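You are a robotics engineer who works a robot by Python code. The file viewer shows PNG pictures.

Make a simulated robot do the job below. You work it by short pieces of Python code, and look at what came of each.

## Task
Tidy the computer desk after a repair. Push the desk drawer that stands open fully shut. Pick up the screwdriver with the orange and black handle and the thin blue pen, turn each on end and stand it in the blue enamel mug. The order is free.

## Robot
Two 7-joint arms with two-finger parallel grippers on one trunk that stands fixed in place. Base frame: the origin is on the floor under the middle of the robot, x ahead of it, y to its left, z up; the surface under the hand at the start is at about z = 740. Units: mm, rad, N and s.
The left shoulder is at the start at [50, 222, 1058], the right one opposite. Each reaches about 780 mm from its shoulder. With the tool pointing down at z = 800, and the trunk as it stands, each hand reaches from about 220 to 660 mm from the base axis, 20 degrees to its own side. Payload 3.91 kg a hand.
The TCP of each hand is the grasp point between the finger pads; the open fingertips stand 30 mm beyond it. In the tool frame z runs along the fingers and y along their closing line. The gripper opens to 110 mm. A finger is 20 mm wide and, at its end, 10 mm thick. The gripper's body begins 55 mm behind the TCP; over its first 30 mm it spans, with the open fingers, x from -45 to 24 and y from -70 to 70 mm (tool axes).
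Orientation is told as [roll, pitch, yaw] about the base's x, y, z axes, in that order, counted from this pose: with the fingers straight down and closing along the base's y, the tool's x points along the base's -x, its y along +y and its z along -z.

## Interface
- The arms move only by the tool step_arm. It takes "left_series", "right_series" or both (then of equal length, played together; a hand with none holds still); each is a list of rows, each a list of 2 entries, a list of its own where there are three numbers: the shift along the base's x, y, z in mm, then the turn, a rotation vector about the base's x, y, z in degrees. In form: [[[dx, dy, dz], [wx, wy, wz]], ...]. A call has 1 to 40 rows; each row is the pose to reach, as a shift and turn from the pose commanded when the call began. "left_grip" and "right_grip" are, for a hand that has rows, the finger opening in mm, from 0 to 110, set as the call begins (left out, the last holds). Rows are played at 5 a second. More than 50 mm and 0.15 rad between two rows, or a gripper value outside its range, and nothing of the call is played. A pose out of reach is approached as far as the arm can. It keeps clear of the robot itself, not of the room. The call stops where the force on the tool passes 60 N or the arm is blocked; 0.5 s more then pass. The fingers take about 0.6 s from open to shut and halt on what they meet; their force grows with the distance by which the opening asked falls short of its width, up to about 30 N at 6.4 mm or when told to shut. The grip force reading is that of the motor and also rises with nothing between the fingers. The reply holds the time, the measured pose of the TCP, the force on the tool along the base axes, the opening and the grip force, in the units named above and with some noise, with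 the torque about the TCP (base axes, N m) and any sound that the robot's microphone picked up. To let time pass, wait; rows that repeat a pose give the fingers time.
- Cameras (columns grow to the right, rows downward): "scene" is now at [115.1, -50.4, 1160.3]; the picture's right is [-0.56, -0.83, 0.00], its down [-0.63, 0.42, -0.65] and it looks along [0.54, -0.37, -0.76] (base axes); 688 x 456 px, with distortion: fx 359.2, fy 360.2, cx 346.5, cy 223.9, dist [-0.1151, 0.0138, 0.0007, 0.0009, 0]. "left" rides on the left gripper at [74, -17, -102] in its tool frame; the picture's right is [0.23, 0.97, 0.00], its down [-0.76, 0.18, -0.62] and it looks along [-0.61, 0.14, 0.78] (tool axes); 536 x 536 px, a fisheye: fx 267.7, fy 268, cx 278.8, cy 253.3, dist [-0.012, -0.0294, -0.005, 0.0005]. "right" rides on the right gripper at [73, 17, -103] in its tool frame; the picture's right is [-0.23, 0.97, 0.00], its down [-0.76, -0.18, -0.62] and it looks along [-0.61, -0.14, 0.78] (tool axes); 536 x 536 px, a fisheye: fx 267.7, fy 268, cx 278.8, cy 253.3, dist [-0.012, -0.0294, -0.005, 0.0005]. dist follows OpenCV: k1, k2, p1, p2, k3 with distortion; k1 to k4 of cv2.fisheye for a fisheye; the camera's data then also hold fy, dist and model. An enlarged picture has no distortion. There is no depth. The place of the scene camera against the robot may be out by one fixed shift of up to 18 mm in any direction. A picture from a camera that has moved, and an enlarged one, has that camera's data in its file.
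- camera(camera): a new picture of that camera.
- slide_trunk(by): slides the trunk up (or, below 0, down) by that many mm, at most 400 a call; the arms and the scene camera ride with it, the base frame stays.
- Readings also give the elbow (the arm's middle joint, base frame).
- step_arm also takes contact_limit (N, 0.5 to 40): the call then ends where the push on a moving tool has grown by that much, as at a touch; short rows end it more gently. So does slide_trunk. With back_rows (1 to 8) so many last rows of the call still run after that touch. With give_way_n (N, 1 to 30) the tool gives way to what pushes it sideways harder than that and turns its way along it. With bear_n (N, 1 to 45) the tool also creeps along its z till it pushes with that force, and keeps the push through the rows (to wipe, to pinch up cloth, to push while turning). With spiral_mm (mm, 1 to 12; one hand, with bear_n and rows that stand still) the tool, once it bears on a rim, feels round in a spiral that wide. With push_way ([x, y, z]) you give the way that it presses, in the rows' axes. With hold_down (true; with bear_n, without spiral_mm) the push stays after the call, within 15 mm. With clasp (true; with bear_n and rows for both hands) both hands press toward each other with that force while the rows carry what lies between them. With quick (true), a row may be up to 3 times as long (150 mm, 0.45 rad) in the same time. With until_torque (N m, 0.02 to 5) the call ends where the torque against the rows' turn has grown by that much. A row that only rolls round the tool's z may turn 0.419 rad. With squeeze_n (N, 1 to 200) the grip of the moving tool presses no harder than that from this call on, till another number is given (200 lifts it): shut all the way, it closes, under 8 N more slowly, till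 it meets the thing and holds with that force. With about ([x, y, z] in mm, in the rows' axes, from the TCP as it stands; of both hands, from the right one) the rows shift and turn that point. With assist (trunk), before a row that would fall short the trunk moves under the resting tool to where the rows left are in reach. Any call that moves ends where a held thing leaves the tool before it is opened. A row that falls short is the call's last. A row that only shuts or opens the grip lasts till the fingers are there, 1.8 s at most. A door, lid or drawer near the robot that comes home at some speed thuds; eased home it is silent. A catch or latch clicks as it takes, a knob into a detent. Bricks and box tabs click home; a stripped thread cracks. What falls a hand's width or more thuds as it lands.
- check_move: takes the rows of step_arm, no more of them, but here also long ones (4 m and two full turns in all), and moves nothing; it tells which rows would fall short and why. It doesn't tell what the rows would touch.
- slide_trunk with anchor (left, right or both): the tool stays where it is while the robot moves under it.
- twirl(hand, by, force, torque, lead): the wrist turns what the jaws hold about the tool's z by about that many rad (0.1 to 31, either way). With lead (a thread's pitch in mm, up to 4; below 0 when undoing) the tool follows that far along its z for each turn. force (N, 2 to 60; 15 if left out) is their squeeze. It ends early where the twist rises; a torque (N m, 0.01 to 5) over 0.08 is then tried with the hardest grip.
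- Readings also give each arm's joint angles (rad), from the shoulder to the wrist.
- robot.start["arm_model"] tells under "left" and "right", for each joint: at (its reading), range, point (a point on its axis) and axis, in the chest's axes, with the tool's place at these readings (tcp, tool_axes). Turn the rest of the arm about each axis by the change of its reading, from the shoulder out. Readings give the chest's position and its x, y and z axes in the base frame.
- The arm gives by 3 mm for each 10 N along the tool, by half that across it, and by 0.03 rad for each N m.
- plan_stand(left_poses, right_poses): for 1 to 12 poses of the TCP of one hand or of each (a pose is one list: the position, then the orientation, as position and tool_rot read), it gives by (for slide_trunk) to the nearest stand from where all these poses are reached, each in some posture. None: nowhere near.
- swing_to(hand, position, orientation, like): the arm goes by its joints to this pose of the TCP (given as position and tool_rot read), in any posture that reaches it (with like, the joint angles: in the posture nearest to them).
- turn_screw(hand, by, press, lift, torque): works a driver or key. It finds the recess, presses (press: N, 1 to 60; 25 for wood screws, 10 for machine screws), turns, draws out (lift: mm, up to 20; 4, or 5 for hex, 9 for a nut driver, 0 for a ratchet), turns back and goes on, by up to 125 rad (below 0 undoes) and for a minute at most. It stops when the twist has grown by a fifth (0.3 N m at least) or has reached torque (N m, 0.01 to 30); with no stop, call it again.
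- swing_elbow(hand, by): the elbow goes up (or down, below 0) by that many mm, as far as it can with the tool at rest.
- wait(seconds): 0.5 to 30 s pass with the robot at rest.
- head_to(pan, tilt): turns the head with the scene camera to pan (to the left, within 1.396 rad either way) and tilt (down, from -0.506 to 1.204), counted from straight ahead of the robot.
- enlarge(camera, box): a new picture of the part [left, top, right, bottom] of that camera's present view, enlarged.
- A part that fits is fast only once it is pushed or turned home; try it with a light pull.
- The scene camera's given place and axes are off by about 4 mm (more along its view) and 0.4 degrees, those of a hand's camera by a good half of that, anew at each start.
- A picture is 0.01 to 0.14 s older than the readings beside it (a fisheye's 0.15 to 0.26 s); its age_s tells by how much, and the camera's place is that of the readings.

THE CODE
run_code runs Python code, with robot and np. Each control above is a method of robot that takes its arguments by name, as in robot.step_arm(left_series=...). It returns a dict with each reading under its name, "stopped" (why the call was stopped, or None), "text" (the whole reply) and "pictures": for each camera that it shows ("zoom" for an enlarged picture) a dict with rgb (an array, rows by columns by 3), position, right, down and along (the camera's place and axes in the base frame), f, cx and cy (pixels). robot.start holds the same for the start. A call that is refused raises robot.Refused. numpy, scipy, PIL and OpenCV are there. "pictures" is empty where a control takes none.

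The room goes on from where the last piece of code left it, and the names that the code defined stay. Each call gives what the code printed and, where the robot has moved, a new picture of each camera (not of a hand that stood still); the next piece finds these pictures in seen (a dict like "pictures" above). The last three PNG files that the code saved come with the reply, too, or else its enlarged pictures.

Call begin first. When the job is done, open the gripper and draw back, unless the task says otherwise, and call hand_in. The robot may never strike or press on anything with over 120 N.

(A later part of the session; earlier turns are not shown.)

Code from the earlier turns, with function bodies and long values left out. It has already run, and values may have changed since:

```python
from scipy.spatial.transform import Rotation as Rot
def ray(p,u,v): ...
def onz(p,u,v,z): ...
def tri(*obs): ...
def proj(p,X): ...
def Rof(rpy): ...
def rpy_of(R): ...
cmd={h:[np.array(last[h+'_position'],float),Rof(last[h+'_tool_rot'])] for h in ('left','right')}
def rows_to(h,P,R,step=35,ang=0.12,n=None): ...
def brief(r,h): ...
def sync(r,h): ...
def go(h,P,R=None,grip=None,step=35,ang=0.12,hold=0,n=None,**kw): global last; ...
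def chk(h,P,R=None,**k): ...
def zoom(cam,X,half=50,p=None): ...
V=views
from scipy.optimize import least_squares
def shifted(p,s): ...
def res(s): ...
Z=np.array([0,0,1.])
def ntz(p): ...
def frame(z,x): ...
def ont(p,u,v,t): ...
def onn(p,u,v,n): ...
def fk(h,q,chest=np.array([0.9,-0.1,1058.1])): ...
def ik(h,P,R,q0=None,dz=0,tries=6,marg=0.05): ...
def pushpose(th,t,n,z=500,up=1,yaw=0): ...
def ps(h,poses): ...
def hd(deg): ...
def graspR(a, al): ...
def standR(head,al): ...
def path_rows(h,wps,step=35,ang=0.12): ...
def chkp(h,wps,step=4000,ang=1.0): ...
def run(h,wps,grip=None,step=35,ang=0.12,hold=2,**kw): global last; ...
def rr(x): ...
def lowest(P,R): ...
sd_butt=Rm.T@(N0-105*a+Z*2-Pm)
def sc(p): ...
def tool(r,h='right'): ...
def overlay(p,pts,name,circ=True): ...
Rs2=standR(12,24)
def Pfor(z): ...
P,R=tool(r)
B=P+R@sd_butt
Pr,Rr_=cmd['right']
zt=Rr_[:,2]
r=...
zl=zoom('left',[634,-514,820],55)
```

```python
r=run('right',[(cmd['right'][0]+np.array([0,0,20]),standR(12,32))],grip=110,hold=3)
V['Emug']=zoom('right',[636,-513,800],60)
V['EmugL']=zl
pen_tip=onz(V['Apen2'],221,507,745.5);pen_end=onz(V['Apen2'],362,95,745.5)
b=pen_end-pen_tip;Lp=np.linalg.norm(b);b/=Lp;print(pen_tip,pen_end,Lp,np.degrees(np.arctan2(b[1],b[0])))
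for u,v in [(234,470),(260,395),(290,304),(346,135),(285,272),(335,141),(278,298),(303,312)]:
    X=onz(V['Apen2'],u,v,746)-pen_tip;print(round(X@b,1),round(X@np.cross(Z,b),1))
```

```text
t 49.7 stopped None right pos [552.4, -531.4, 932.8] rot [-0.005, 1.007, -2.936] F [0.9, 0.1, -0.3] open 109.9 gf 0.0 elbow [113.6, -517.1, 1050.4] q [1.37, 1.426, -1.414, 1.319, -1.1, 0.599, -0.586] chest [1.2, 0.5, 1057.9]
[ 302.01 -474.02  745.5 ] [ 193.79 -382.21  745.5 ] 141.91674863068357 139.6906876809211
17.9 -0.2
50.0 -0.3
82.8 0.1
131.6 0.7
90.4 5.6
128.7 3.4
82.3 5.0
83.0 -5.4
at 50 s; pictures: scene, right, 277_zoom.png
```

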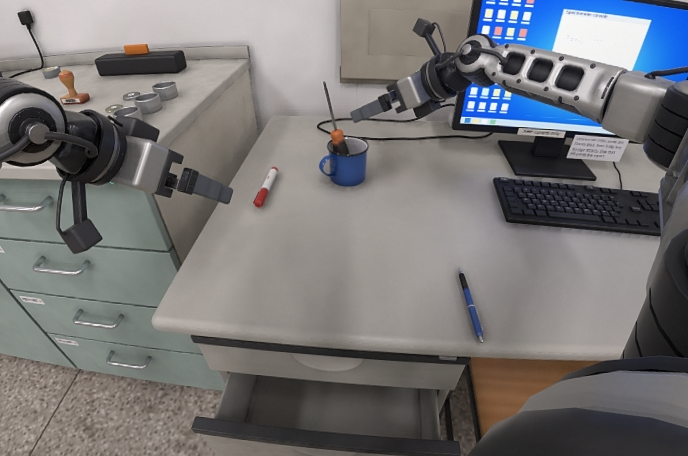

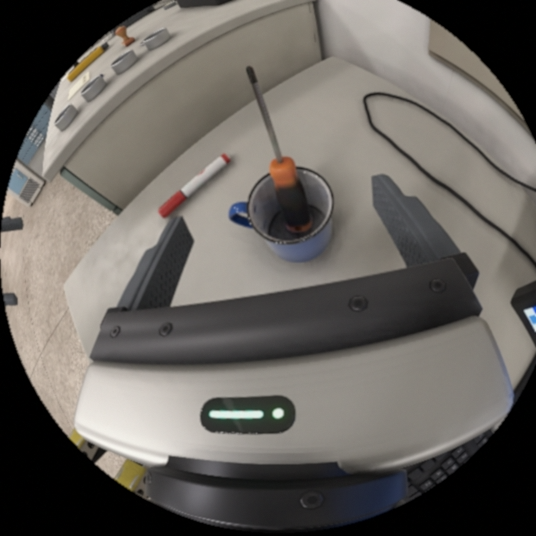

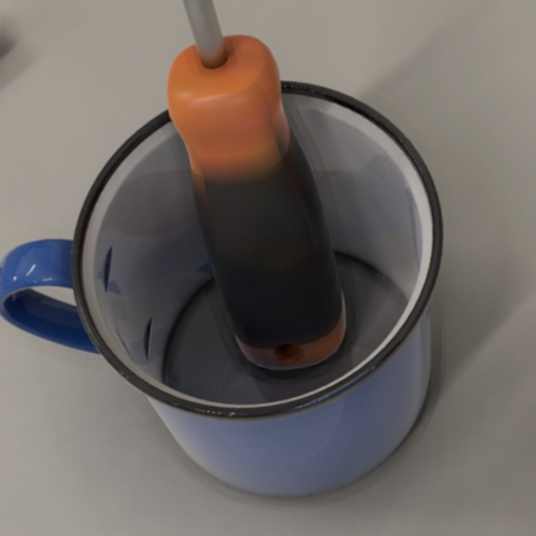

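```python
rimE=[(72,262),(82,205),(115,152),(165,112),(285,81),(345,93),(400,128),(432,178),(443,235),(430,298),(390,357),(330,400),(250,419),(175,408),(115,370),(82,318)]
def rr(x):
    return [np.linalg.norm(onz(V['Emug'],u,v,815.4)[:2]-x[:2])-x[2] for u,v in rimE]
s3=least_squares(rr,[640,-510,42]);print('rim',s3.x,np.std(s3.fun))
print('butt near edge',onz(V['Emug'],292,368,750),'sides',onz(V['Emug'],238,340,752),onz(V['Emug'],346,320,752))
print('neck',tri((V['Emug'],213,60),(V['EmugL'],354,358)))
mug2=np.array([s3.x[0],s3.x[1],0])
Gp=pen_tip+110*b
for al in (10,18):
    Rgp=graspR(b,al);Pgp=Gp-26*Rgp[:,2]
    print(al,Pgp,ps('right',[(Pgp,Rgp),(Pgp+Z*100,Rgp)]))
    w=[([470,-470,950],standR(20,50)),([400,-450,930],Rof([0,0,-2.4])),([330,-440,900],Rof([0,0,-1.5])),(Pgp+Z*80,Rgp),(Pgp,Rgp)]
    chkp('right',w,step=60,ang=0.2)
```

```text
rim [ 639.74 -512.07   45.18] 0.21062930960755955
butt near edge [ 633.95 -514.15  750.  ] sides [ 642.02 -497.81  752.  ] [ 648.29 -529.4   752.  ]
neck (array([ 666.06, -506.67,  843.95]), [3.2, 3.2])
10 [ 214.69 -399.94  771.11] 100.0
18 right hand would fall short: row 16 (row 16: joint 4 at its end (1 is at the shoulder); short by 10.0 mm and 0.052 rad; another posture of the arm reaches the last pose; with assist the robot looks for a place from which the rows are in reach)
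18 [ 212.01 -397.66  770.23] -300.0
18 right hand would fall short: row 15, 16, 17, 18 (row 15: joint 4 at its end (1 is at the shoulder); short by 6.0 mm and 0.035 rad; the last pose is in reach with the trunk moved by 50.0 mm; with assist the robot looks for a place from which the rows are in reach)
at 50 s; pictures: scene
```

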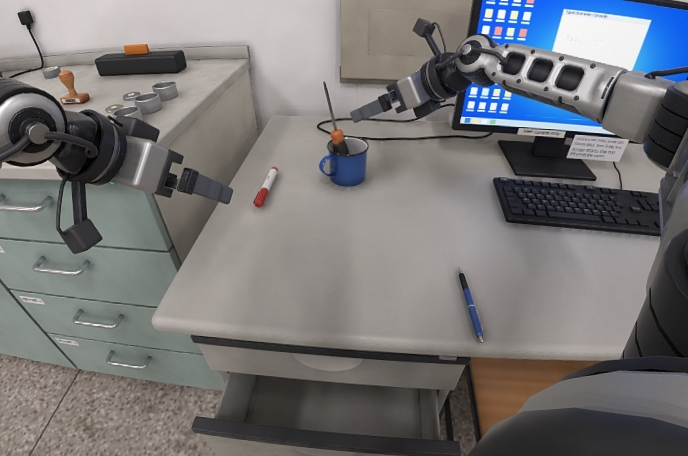

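```python
r=run('right',[([470,-470,950],standR(20,50)),([400,-450,930],Rof([0,0,-2.4])),([360,-440,880],Rof([0,0,-1.6]))],grip=60,hold=2)
r=robot.slide_trunk(by=120);print(r['text']);sync(r,'left');sync(r,'right')
Rgp=graspR(b,16);Pgp=Gp-26*Rgp[:,2]
chkp('right',[(Pgp+Z*80,Rgp),(Pgp,Rgp)],step=40,ang=0.15)
```

```text
t 53.6 stopped None right pos [359.6, -439.7, 880.0] rot [-0.001, -0.007, -1.602] F [0.6, 0.2, -0.5] open 60.5 gf 0.0 elbow [79.9, -521.3, 1054.6] q [1.393, 1.529, -1.349, 1.881, -1.571, 1.618, -1.189] chest [1.2, 0.5, 1057.9]
t: 55.6
left_position: [528.3, -144.7, 1055.8]
left_tool_rot: [-0.027, -0.769, -1.082]
left_wrist_force: [-0.4, -0.4, 0.6]
left_moment: [-0.02, 0.0, 0.01]
left_opening: 110.0
left_grasp_force: 0.1
left_joint angles: [1.604, 0.112, -1.569, 1.311, -1.616, 0.817, -3.005]
left_elbow: [348.1, 234.9, 1186.2]
right_position: [359.1, -439.8, 999.5]
right_tool_rot: [-0.002, -0.007, -1.603]
right_wrist_force: [0.7, 0.3, -0.6]
right_moment: [-0.01, -0.04, 0.02]
right_opening: 60.5
right_grasp_force: 0.0
right_joint angles: [1.456, 1.529, -1.414, 1.881, -1.569, 1.616, -1.185]
right_elbow: [81.0, -520.5, 1175.3]
trunk travel left (down, up): [-420.0, 62.0]
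chest position: [0.3, 0.2, 1177.1]
chest axes: [[1.0, 0.0, -0.0001], [0.0, 1.0, 0.0001], [0.0001, -0.0001, 1.0]]
head pan, tilt: [-0.698, 0.679]
9 every row is in reach
at 56 s; pictures: scene, right, left
```

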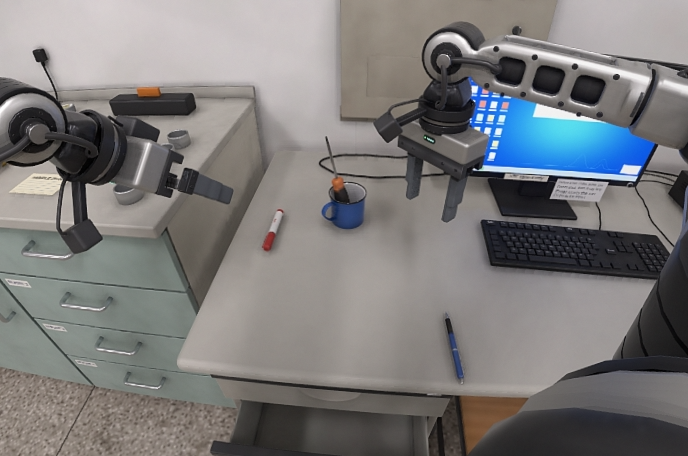

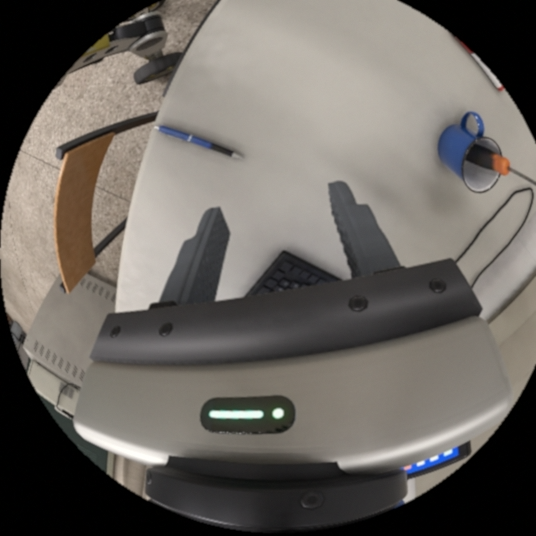

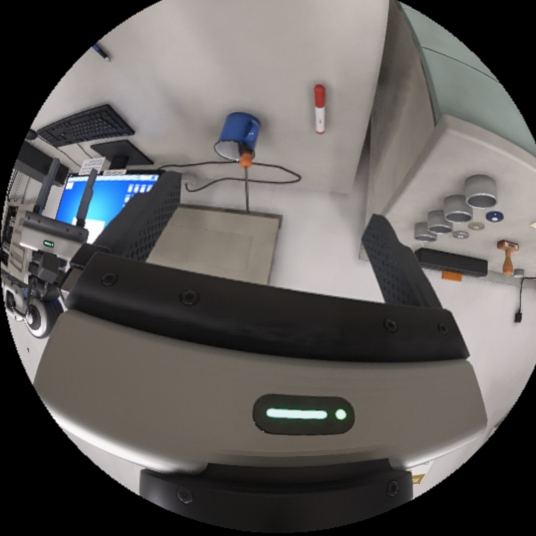

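```python
r=run('right',[(Pgp+Z*60,Rgp)],grip=40,step=25,hold=3)
V['Fpen']=zoom('right',Gp-20*b,85)
overlay(V['Fpen'],[pen_tip,pen_end,Gp],'o1.png',False)
```

```text
t 58.3 stopped None right pos [214.3, -399.0, 831.8] rot [0.0, -0.279, -0.699] F [0.2, 0.3, 0.2] open 40.4 gf 0.1 elbow [5.0, -517.4, 1196.2] q [1.03, 1.794, -1.902, 2.407, -2.559, 0.948, -1.429] chest [0.3, 0.2, 1174.6]
at 58 s; pictures: scene, right, o1.png
```

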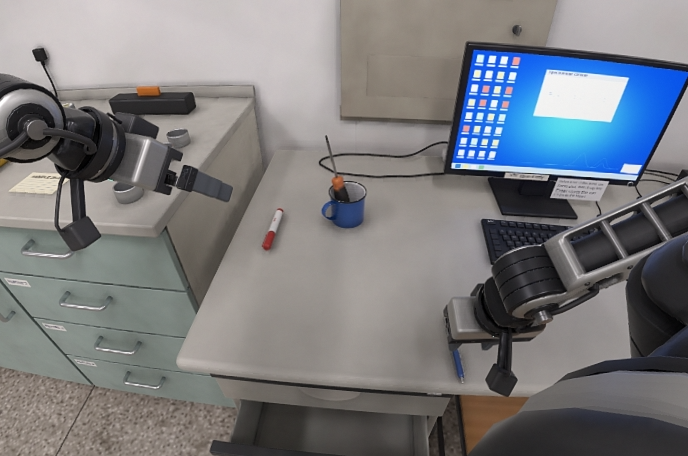

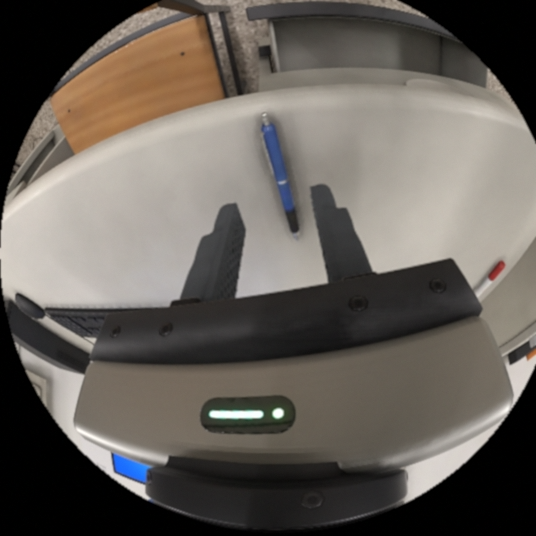

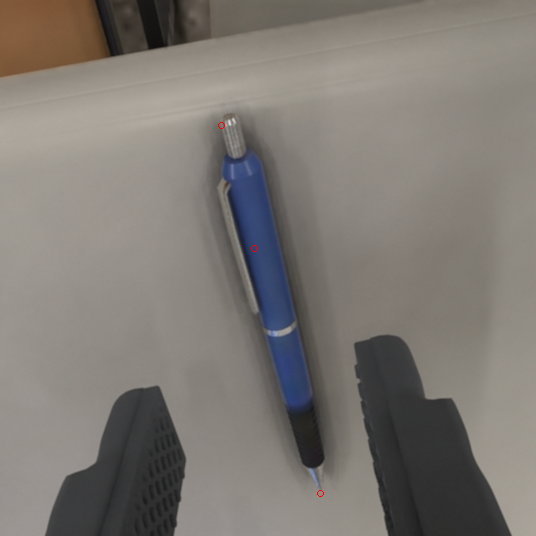

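```python
pen_tip=onz(V['Fpen'],320,490,745.3);pen_end=onz(V['Fpen'],231,116,745.3)
b=pen_end-pen_tip;Lp=np.linalg.norm(b);b/=Lp;print(pen_tip,pen_end,Lp,np.degrees(np.arctan2(b[1],b[0])))
for u,v in [(264,330),(297,325),(243,312),(258,314),(218,186),(228,182),(262,170)]:
    X=onz(V['Fpen'],u,v,746)-pen_tip;print(round(X@b,1),round(X@np.cross(Z,b),1))
Gp=pen_tip+109*b+0.7*np.cross(Z,b)
Rgp=graspR(b,7);Pgp=Gp-26.5*Rgp[:,2];print(Pgp,lowest(Pgp,Rgp))
r=run('right',[(Pgp+Z*40,Rgp),(Pgp+Z*10,Rgp)],grip=34,step=12,hold=2)
r=run('right',[(Pgp-Z*5,Rgp)],step=1.2,hold=2,contact_limit=2.5)
print(lowest(*tool(r)))
```

```text
[ 300.6  -472.45  745.3 ] [ 194.45 -379.28  745.3 ] 141.23430529947262 138.72774171482737
81.5 5.1
80.8 -4.7
89.2 9.6
87.5 5.6
126.7 7.0
127.1 4.3
128.0 -4.3
[ 215.79 -398.94  771.6 ] 740.6073950352038
t 59.8 stopped None right pos [215.6, -398.5, 783.1] rot [0.001, -0.124, -0.716] F [0.4, 0.4, -0.2] open 34.4 gf 0.1 elbow [44.0, -519.7, 1171.6] q [0.977, 1.648, -1.904, 2.208, -2.37, 0.84, -1.513] chest [0.2, 0.3, 1174.6]
SYNC t: 62.9
left_position: [528.0, -143.9, 1057.1]
left_tool_rot: [-0.027, -0.769, -1.082]
left_wrist_force: [0.5, -0.5, 0.9]
left_moment: [0.02, 0.02, -0.04]
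left_opening: 110.0
left_grasp_force: 0.1
left_joint angles: [1.609, 0.112, -1.566, 1.311, -1.611, 0.822, -3.005]
left_elbow: [349.2, 235.9, 1188.9]
right_position: [215.6, -399.0, 770.7]
right_tool_rot: [0.001, -0.124, -0.716]
right_wrist_force: [0.1, -1.3, -0.3]
right_moment: [0.03, -0.04, -0.02]
right_opening: 34.4
right_grasp_force: 0.1
right_joint angles: [0.958, 1.616, -1.918, 2.178, -2.402, 0.817, -1.48]
right_elbow: [46.9, -522.5, 1165.9]
right joints allow a turn about the tool's z of: [4.363, -1.396]
trunk travel left (down, up): [-417.0, 65.0]
chest position: [0.3, 0.2, 1174.6]
chest axes: [[1.0, 0.0, 0.0], [0.0, 1.0, 0.0], [0.0, 0.0, 1.0]]
head pan, tilt: [-0.698, 0.679]
stopped in row 13 (right hand): the force on the tool changed by as much as was asked; the commanded pose now lies on the row's line, as far along as the tool got
739.6935347740722
at 63 s; pictures: scene, right
```

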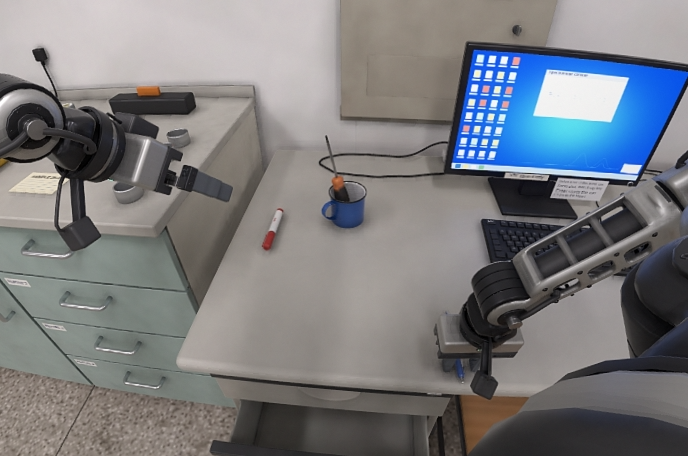

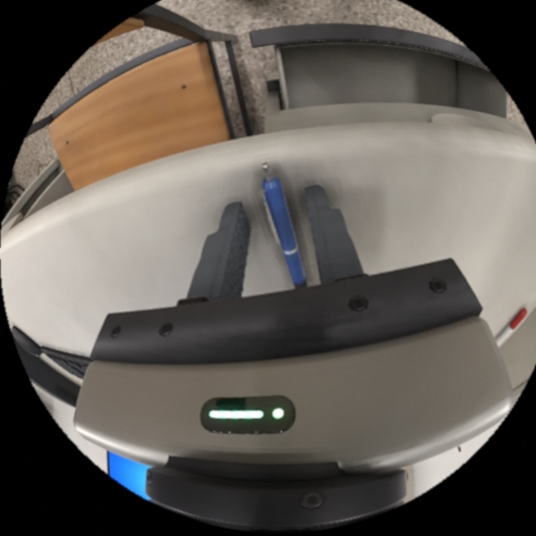

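```python
Pc=cmd['right'][0]+np.array([0,0,0.7])
r=run('right',[(Pc,Rgp)],grip=22,hold=2)
r=run('right',[(Pc,Rgp)],grip=0,hold=7,squeeze_n=18)
zz=zoom('right',Gp,50)
```

```text
t 63.5 stopped None right pos [215.6, -399.0, 770.7] rot [0.001, -0.124, -0.716] F [-0.7, -0.8, 0.5] open 22.1 gf 0.1 elbow [46.9, -522.5, 1165.9] q [0.958, 1.616, -1.918, 2.178, -2.402, 0.817, -1.48] chest [0.3, 0.2, 1174.6]
t 65.7 stopped None right pos [216.1, -399.4, 770.7] rot [0.002, -0.12, -0.724] F [-0.4, -0.2, 0.3] open 10.7 gf 17.9 elbow [51.7, -519.7, 1166.5] q [0.958, 1.616, -1.915, 2.173, -2.386, 0.817, -1.487] chest [0.3, 0.2, 1174.6]
at 66 s; pictures: scene, right, 298_zoom.png
```

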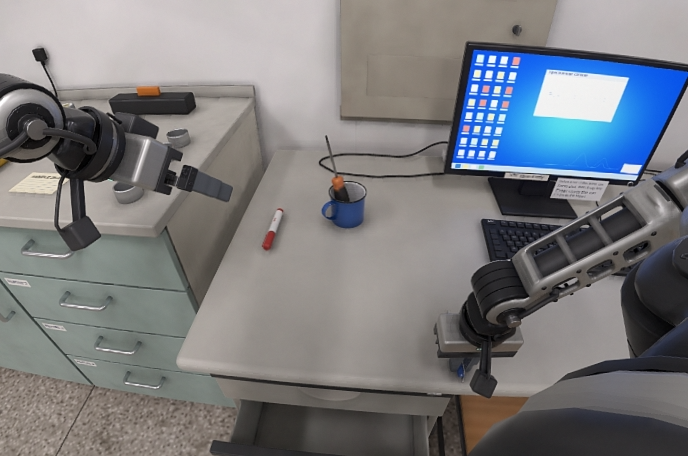

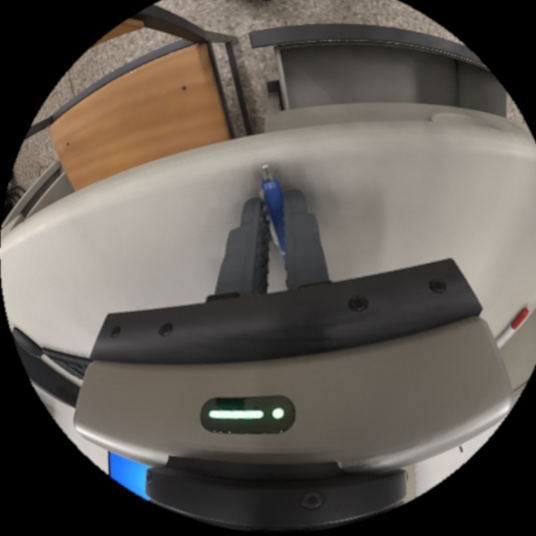

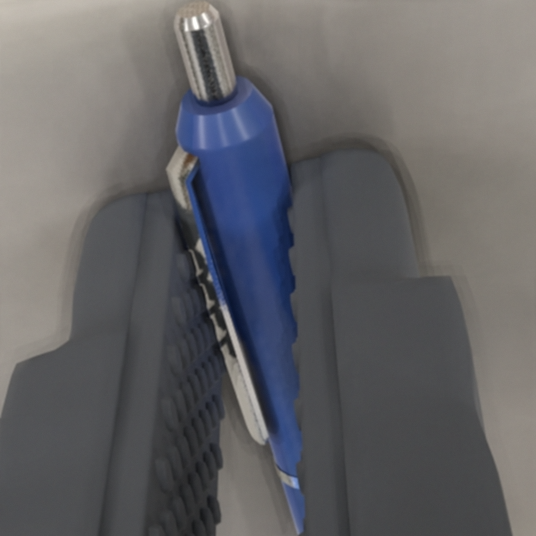

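```python
Pm,Rm=tool(r)
p_tip=Rm.T@(pen_tip-Pm);p_end=Rm.T@(pen_end-Pm);print(p_tip,p_end)
r=run('right',[(Pc+Z*12,Rgp),(Pc+Z*35-25*b,Rgp)],step=6,hold=3)
zz=zoom('right',cmd['right'][0]+Rgp@np.array([0,0,26]),50)
P,R=tool(r)
zs=sc(zoom('scene',P+R@(p_tip+p_end)/2,60));overlay(zs,[P+R@p_tip,P+R@p_end],'o1.png',False);overlay(zz,[P+R@p_tip,P+R@p_end],'o2.png',False)
```

```text
[-107.84    1.17   38.59] [32.37  0.69 21.68]
t 68.0 stopped None right pos [234.9, -416.0, 806.4] rot [0.002, -0.12, -0.724] F [0.5, 0.1, -0.3] open 10.7 gf 17.9 elbow [31.7, -520.3, 1181.0] q [1.009, 1.696, -1.808, 2.187, -2.194, 0.885, -1.676] chest [0.3, 0.2, 1174.6]
at 68 s; pictures: scene, right, o1.png, o2.png
```

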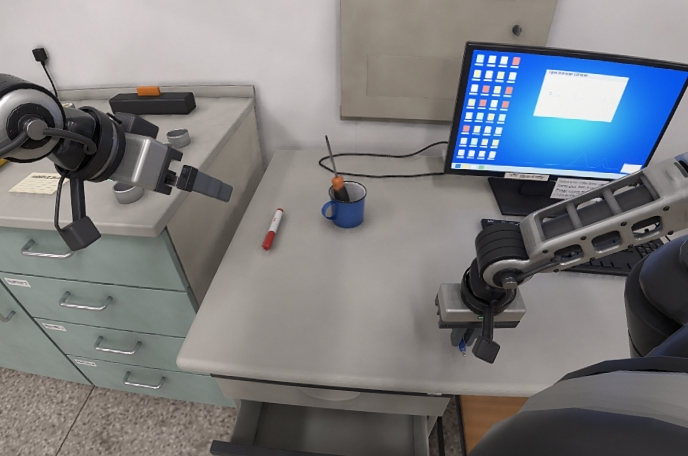

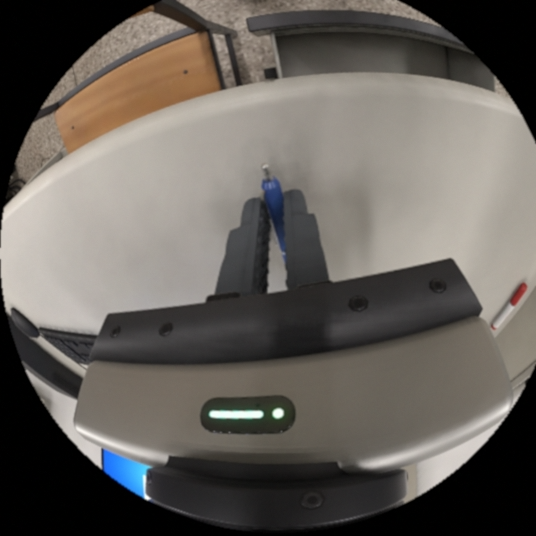

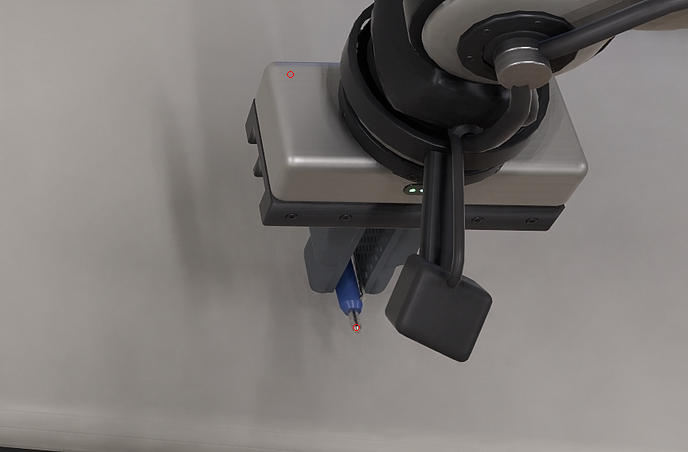

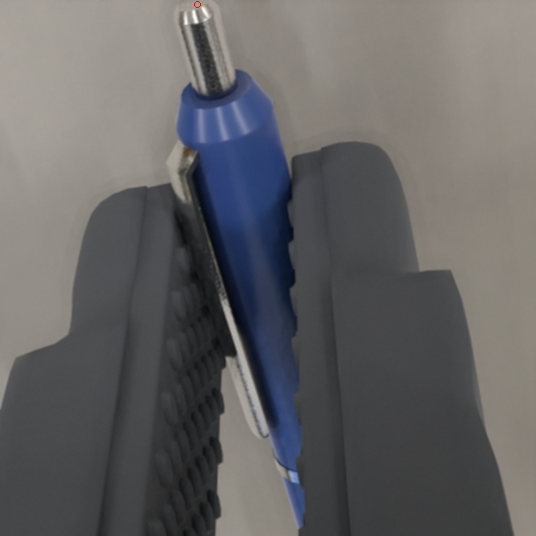

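```python
r=run('right',[([300,-430,900],Rof([0,0,-1.0])),([400,-420,1030],Rof([0,0,-1.7]))],step=22,ang=0.08,hold=1)
r=robot.slide_trunk(by=-120);brief(r,'right');sync(r,'left');sync(r,'right')
def penR(head,lean_dir,lean):
    R=standR(head,6.9)
    return Rot.from_rotvec(np.cross(Z,hd(lean_dir))*np.radians(lean)).as_matrix()@R
vdir=-115
tipT=mug2+24*hd(vdir)
for head in (0,8,15,22):
    Rp=penR(head,vdir,5)
    Pp=lambda z: tipT+Z*z-Rp@p_tip
    print(head,Pp(743))
    chkp('right',[([440,-420,930],Rof([0,0,-2.6])),([520,-450,965],standR(28,15)),(Pp(850)-40*hd(head),Rp),(Pp(850),Rp),(Pp(738),Rp)],step=50,ang=0.15)
```

```text
t 71.5 stopped None right pos [401.0, -420.2, 1028.5] rot [0.003, 0.004, -1.702] F [-1.0, 0.1, -0.3] open 10.8 gf 17.6 elbow [127.5, -509.7, 1171.2] q [1.401, 1.367, -1.244, 1.759, -1.573, 1.73, -1.052] chest [0.5, -0.1, 1179.2]
t 73.5 stopped None right pos [400.9, -420.6, 909.3] rot [0.005, 0.004, -1.7] F [-0.1, -0.2, -0.2] open 10.8 gf 17.6 elbow [126.2, -508.3, 1053.4] q [1.388, 1.367, -1.229, 1.761, -1.576, 1.731, -1.054] chest [0.4, 0.4, 1059.6]
0 [ 600.15 -541.44  853.43]
24 every row is in reach
8 [ 600.24 -544.97  853.16]
23 every row is in reach
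15 [ 600.72 -548.03  852.93]
23 every row is in reach
22 [ 601.57 -551.    852.73]
23 every row is in reach
at 73 s; pictures: scene, right, left
```

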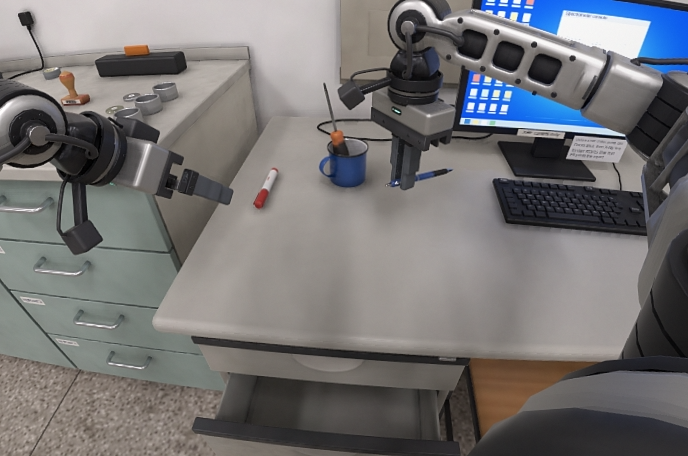

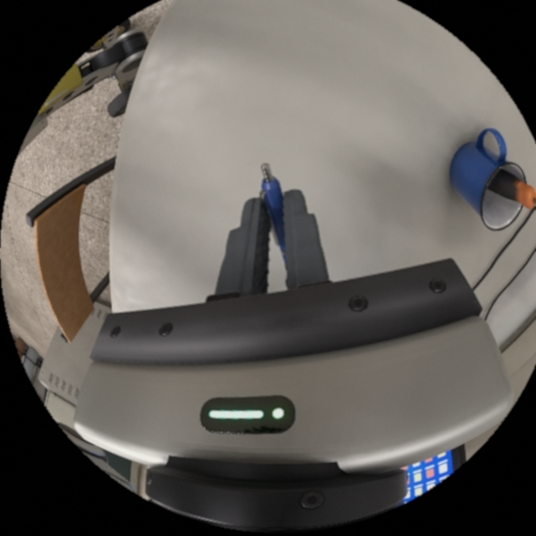

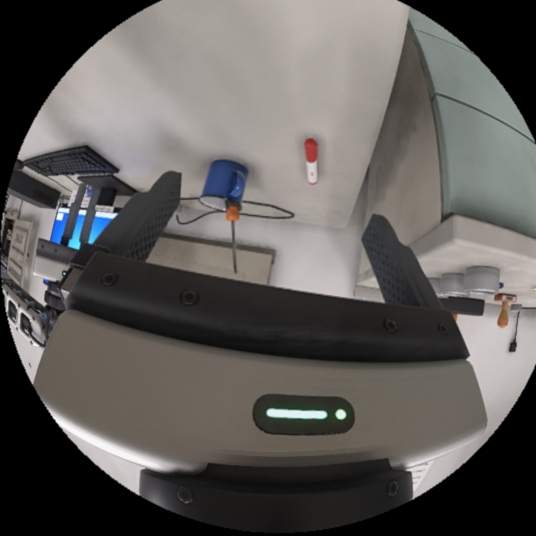

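```python
head=15
Rp=penR(head,vdir,5)
def Pp(z): return tipT+Z*z-Rp@p_tip
r=run('right',[([440,-420,930],Rof([0,0,-2.6])),([520,-450,965],standR(28,15))],step=22,ang=0.08,hold=1)
r=run('right',[(Pp(845)-40*hd(head),Rp),(Pp(835),Rp)],step=14,ang=0.05,hold=3)
P,R=tool(r);print(P+R@p_tip)
mug=mug2
zs=sc(zoom('scene',[630,-525,860],65));zl=zoom('left',[630,-525,830],55)
overlay(zs,[P+R@p_tip,P+R@p_end],'o1.png');overlay(zl,[P+R@p_tip,P+R@p_end],'o2.png')
```

```text
t 79.7 stopped None right pos [518.9, -449.9, 964.3] rot [0.0, 1.311, -2.649] F [0.4, 0.8, -0.8] open 10.8 gf 18.0 elbow [73.5, -519.8, 1058.8] q [1.056, 1.564, -1.206, 1.574, -0.279, 0.485, -1.396] chest [0.4, 0.4, 1059.5]
t 82.7 stopped None right pos [600.7, -547.8, 944.7] rot [-0.792, 1.472, 2.619] F [0.4, -0.5, 0.2] open 10.8 gf 17.7 elbow [150.5, -498.7, 1014.3] q [1.107, 1.251, -1.264, 0.981, 0.133, 0.569, -1.751] chest [0.7, 0.7, 1058.9]
[ 628.87 -533.28  834.63]
at 83 s; pictures: scene, right, o1.png, o2.png
```

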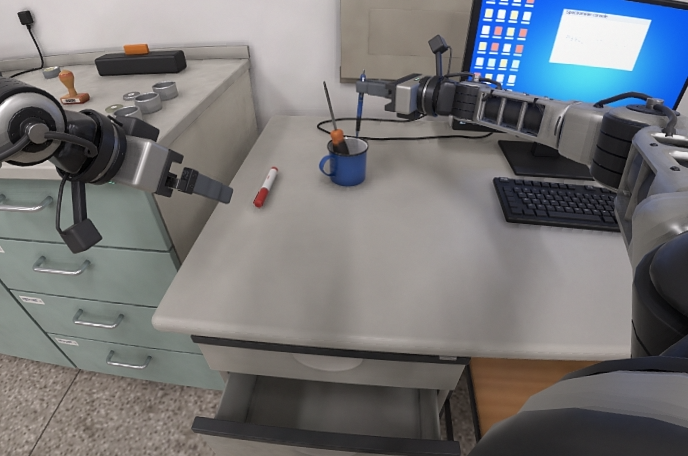

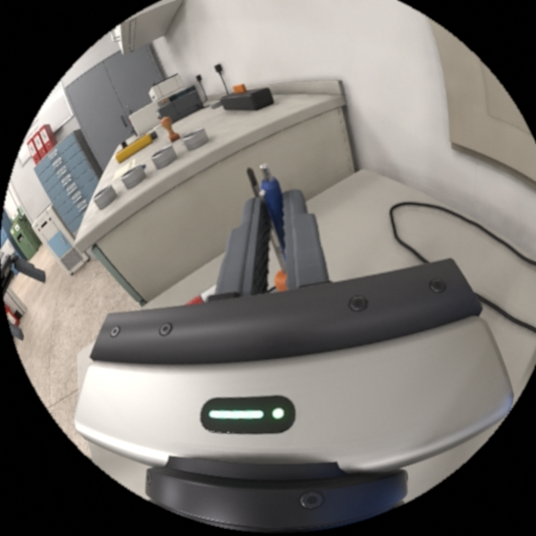

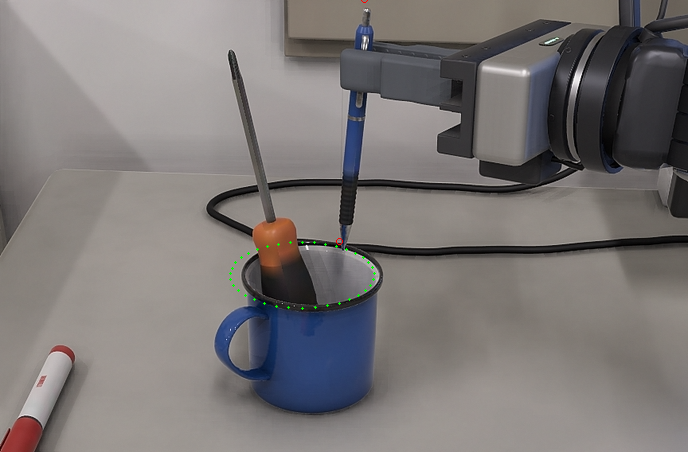

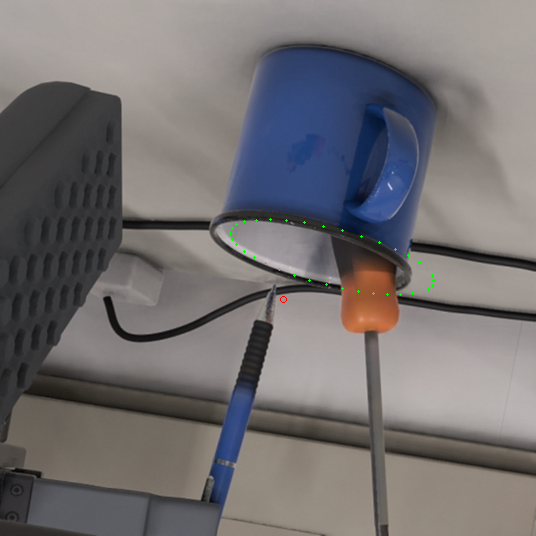

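```python
r=run('right',[(Pp(762),Rp)],step=5,hold=1,contact_limit=2.5)
if not r['stopped']:
    r=run('right',[(Pp(736),Rp)],step=1.2,hold=1,contact_limit=2.0)
P,R=tool(r);print(P+R@p_tip)
zs=sc(zoom('scene',[630,-525,820],50));zl=zoom('left',[630,-525,815],50)
```

```text
t 86.1 stopped None right pos [598.4, -548.1, 871.5] rot [-0.792, 1.472, 2.617] F [-0.6, 0.6, -0.6] open 10.8 gf 17.9 elbow [166.9, -485.2, 976.8] q [0.916, 1.133, -1.164, 0.819, 0.25, 0.668, -1.939] chest [0.7, 0.7, 1058.9]
SYNC t: 89.8
left_position: [528.9, -144.9, 936.4]
left_tool_rot: [-0.027, -0.769, -1.082]
left_wrist_force: [0.0, -0.7, -0.8]
left_moment: [-0.02, -0.02, -0.04]
left_opening: 110.0
left_grasp_force: 0.1
left_joint angles: [1.602, 0.112, -1.566, 1.311, -1.618, 0.82, -3.005]
left_elbow: [350.3, 237.5, 1067.7]
right_position: [599.2, -548.0, 857.5]
right_tool_rot: [-0.797, 1.475, 2.614]
right_wrist_force: [0.1, -0.5, 1.1]
right_moment: [0.0, -0.01, 0.01]
right_opening: 10.8
right_grasp_force: 17.2
right_joint angles: [0.894, 1.094, -1.15, 0.759, 0.257, 0.7, -1.963]
right_elbow: [173.6, -478.3, 969.7]
right joints allow a turn about the tool's z of: [5.236, -1.222]
trunk travel left (down, up): [-300.0, 182.0]
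chest position: [0.7, 0.7, 1058.9]
chest axes: [[1.0, 0.0, 0.0], [0.0, 1.0, 0.0], [0.0, 0.0, 1.0]]
head pan, tilt: [-0.698, 0.679]
stopped in row 16 (right hand): the force on the tool changed by as much as was asked; the commanded pose now lies on the row's line, as far along as the tool got
[ 627.69 -533.6   747.49]
at 90 s; pictures: scene, right, 323_zoom.png, 325_zoom.png
```

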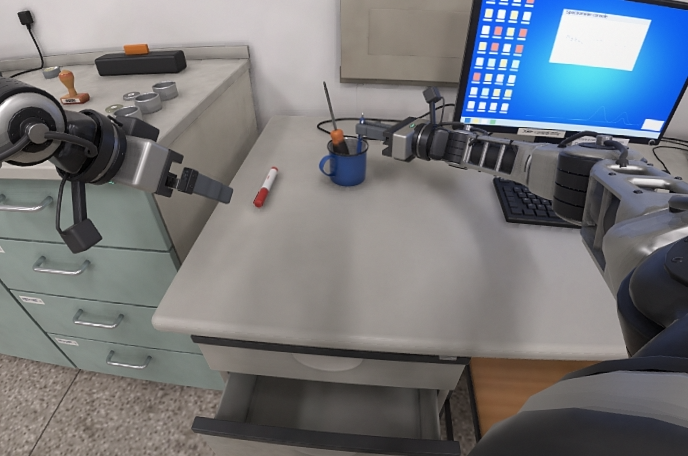

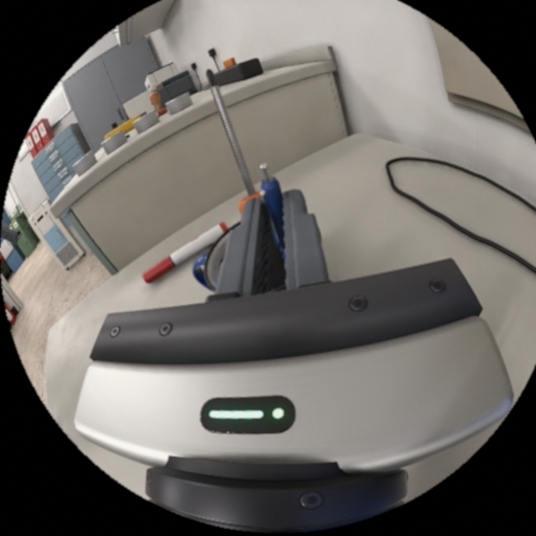

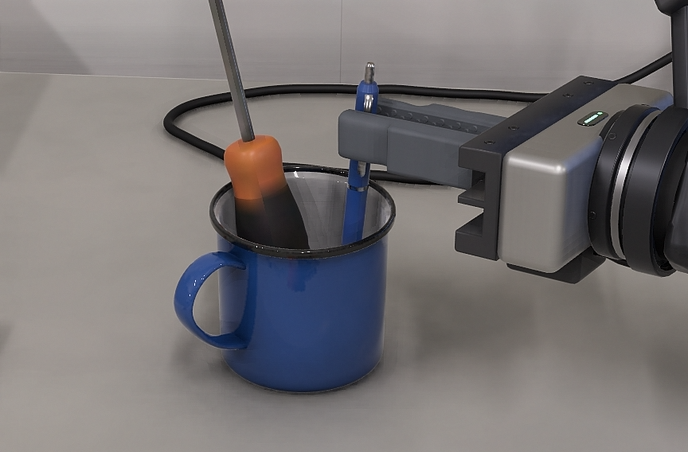

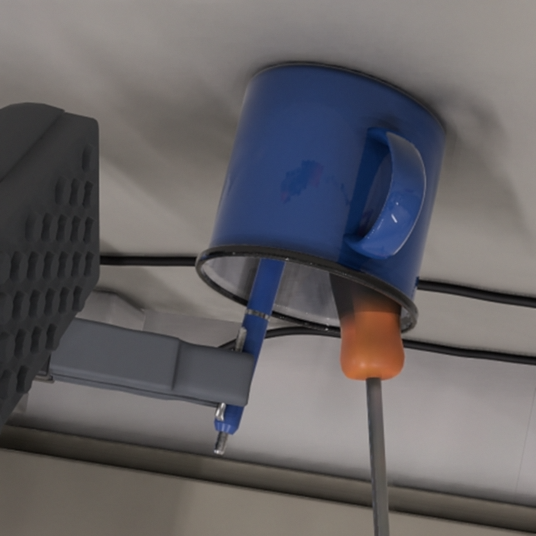

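```python
Pr,Rr_=cmd['right']
r=run('right',[(Pr,Rr_)],grip=19,hold=4)
r=run('right',[(Pr,Rr_)],grip=32,hold=3)
r=run('right',[(Pr,Rr_)],grip=54,hold=4)
zs=sc(zoom('scene',[630,-525,820],50));zl=zoom('left',[630,-525,815],50)
```

```text
t 91.1 stopped None right pos [599.3, -547.3, 857.7] rot [-0.797, 1.475, 2.614] F [-0.7, 0.2, 0.5] open 18.7 gf 0.1 elbow [173.6, -478.3, 969.7] q [0.894, 1.094, -1.15, 0.761, 0.257, 0.698, -1.963] chest [0.7, 0.7, 1058.9]
t 92.3 stopped None right pos [599.3, -547.3, 857.7] rot [-0.797, 1.475, 2.614] F [-0.2, 0.2, -0.3] open 31.8 gf 0.1 elbow [173.6, -478.3, 969.7] q [0.894, 1.094, -1.15, 0.761, 0.257, 0.698, -1.963] chest [0.7, 0.7, 1058.9]
t 93.7 stopped None right pos [599.3, -547.3, 857.7] rot [-0.797, 1.475, 2.614] F [-0.3, 0.5, 0.4] open 53.6 gf 0.1 elbow [173.6, -478.3, 969.7] q [0.894, 1.094, -1.15, 0.761, 0.257, 0.698, -1.963] chest [0.7, 0.7, 1058.9]
at 94 s; pictures: scene, right, 331_zoom.png, 333_zoom.png
```

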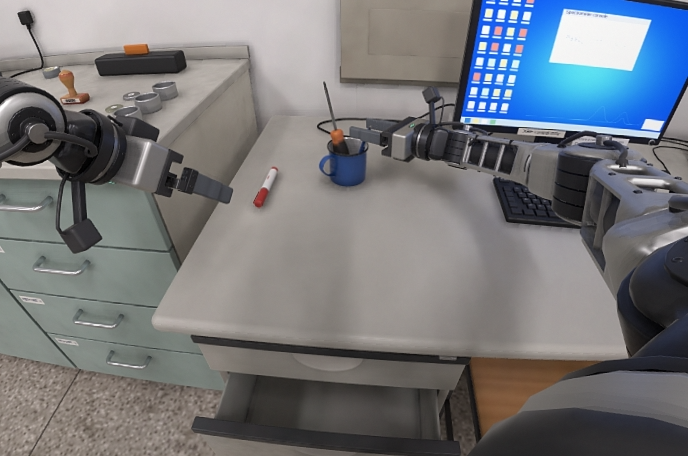

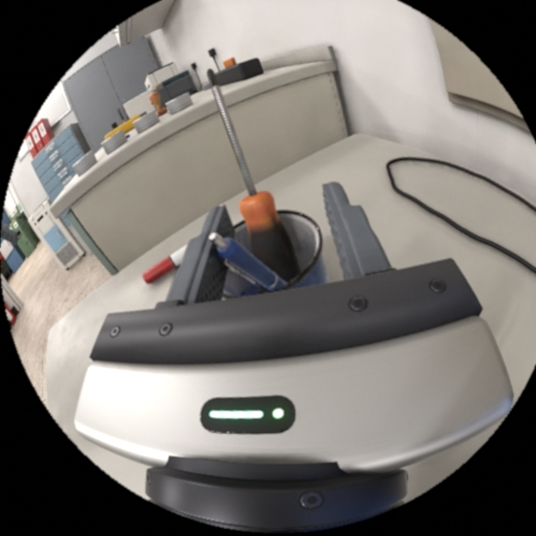

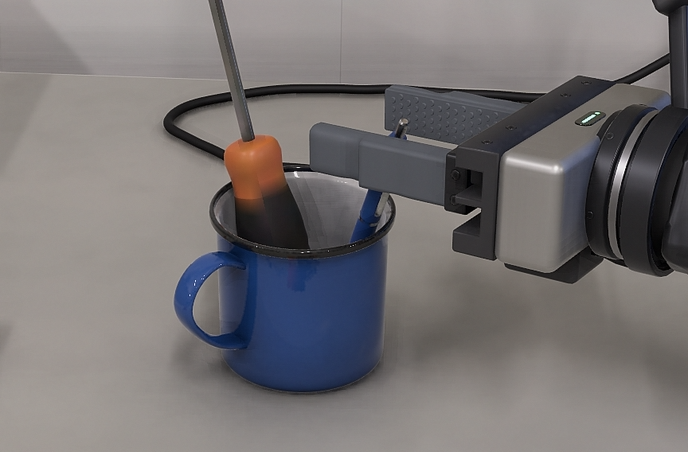

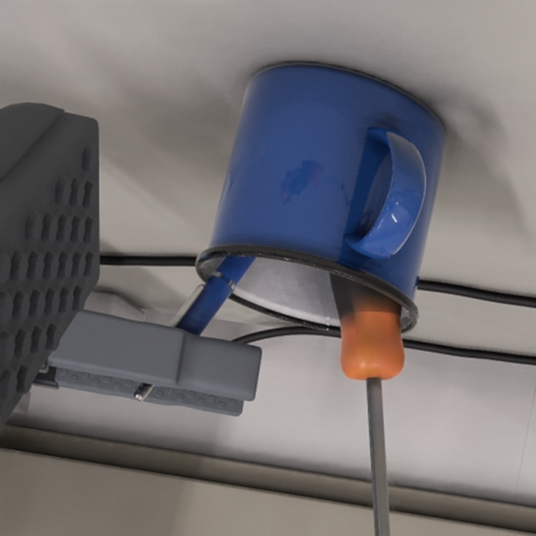

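```python
for g in (64,76,88,100):
    r=run('right',[(Pr,Rr_)],grip=g,hold=2)
r=robot.wait(seconds=1)
zs=sc(zoom('scene',[630,-525,820],50));zl=zoom('left',[630,-525,815],50);zr=zoom('right',[630,-520,820],80)
```

```text
t 94.7 stopped None right pos [599.3, -547.3, 857.7] rot [-0.797, 1.475, 2.614] F [-0.3, -0.4, 0.2] open 63.8 gf 0.0 elbow [173.6, -478.3, 969.7] q [0.894, 1.094, -1.15, 0.761, 0.257, 0.698, -1.963] chest [0.7, 0.7, 1058.9]
t 95.7 stopped None right pos [599.3, -547.3, 857.7] rot [-0.797, 1.475, 2.614] F [0.5, -0.3, -0.2] open 75.6 gf 0.1 elbow [173.6, -478.3, 969.7] q [0.894, 1.094, -1.15, 0.761, 0.257, 0.698, -1.963] chest [0.7, 0.7, 1058.9]
t 96.7 stopped None right pos [599.3, -547.3, 857.7] rot [-0.797, 1.475, 2.614] F [-0.2, 0.3, -0.5] open 87.6 gf 0.1 elbow [173.6, -478.3, 969.7] q [0.894, 1.094, -1.15, 0.761, 0.257, 0.698, -1.963] chest [0.7, 0.7, 1058.9]
t 97.7 stopped None right pos [599.3, -547.3, 857.7] rot [-0.797, 1.475, 2.614] F [-0.3, 1.3, 0.3] open 99.8 gf 0.0 elbow [173.6, -478.3, 969.7] q [0.894, 1.094, -1.15, 0.761, 0.257, 0.698, -1.963] chest [0.7, 0.7, 1058.9]
at 99 s; pictures: scene, right, 341_zoom.png, 343_zoom.png, 345_zoom.png
```

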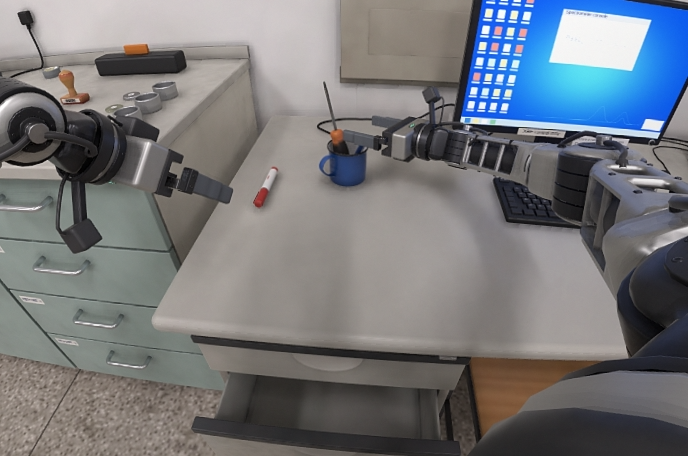

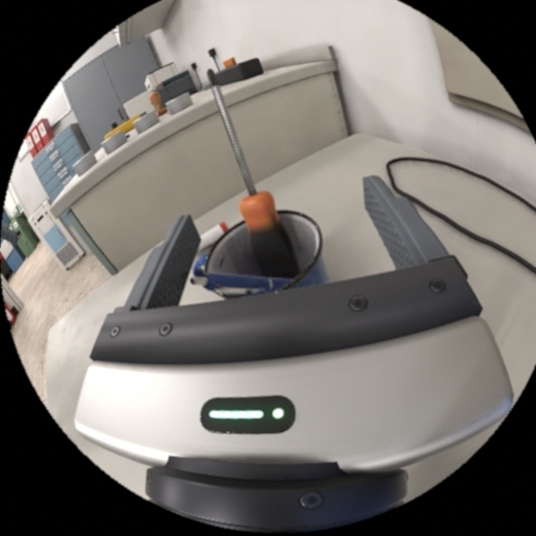

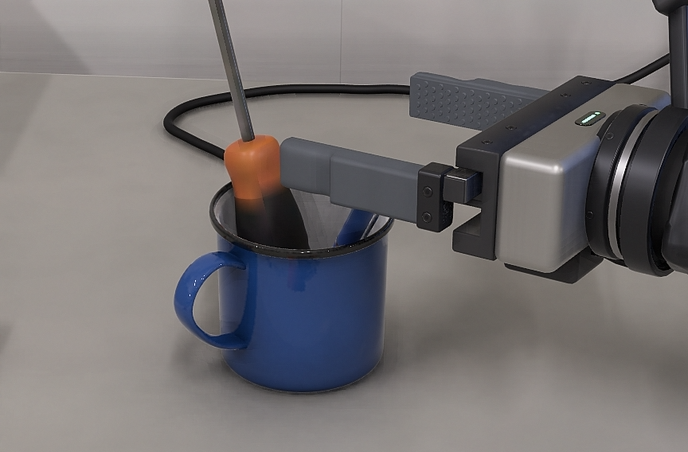

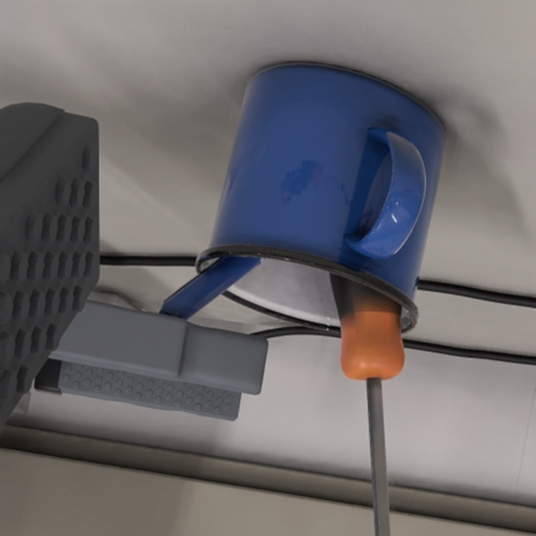

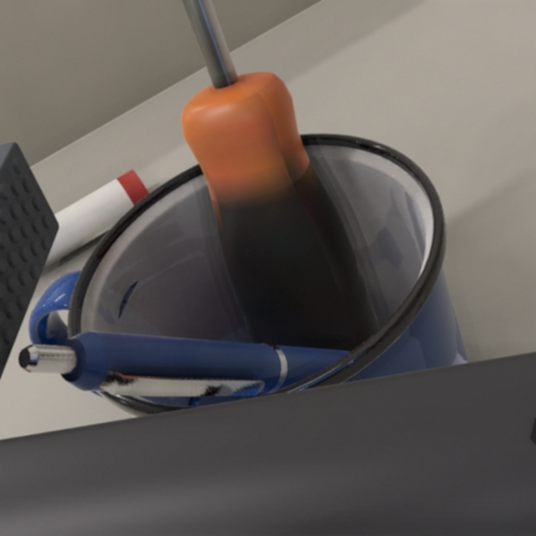

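```python
r=run('right',[(Pr+Z*45-6*hd(15),Rr_)],step=6,hold=0,contact_limit=2.5)
if not r['stopped']:
    r=run('right',[(Pr+Z*75-30*hd(15),Rr_),(np.array([552,-531,945.]),standR(12,36))],step=15,ang=0.06,hold=3)
zs=sc(zoom('scene',[630,-525,830],60));zl=zoom('left',[630,-525,820],55);zr=zoom('right',[625,-520,810],70)
```

```text
t 101.2 stopped None right pos [593.4, -551.0, 901.7] rot [-0.799, 1.475, 2.614] F [0.2, 0.0, 0.0] open 99.8 gf 0.1 elbow [157.5, -492.7, 994.3] q [0.944, 1.208, -1.159, 0.925, 0.209, 0.618, -1.874] chest [0.7, 0.7, 1058.9]
t 104.5 stopped None right pos [552.7, -531.2, 944.6] rot [-0.006, 0.946, -2.933] F [0.7, 0.2, 0.1] open 99.8 gf 0.1 elbow [120.5, -515.4, 1053.9] q [1.538, 1.407, -1.539, 1.297, -1.157, 0.693, -0.52] chest [0.7, 0.7, 1058.9]
at 105 s; pictures: scene, right, 350_zoom.png, 352_zoom.png, 354_zoom.png
```

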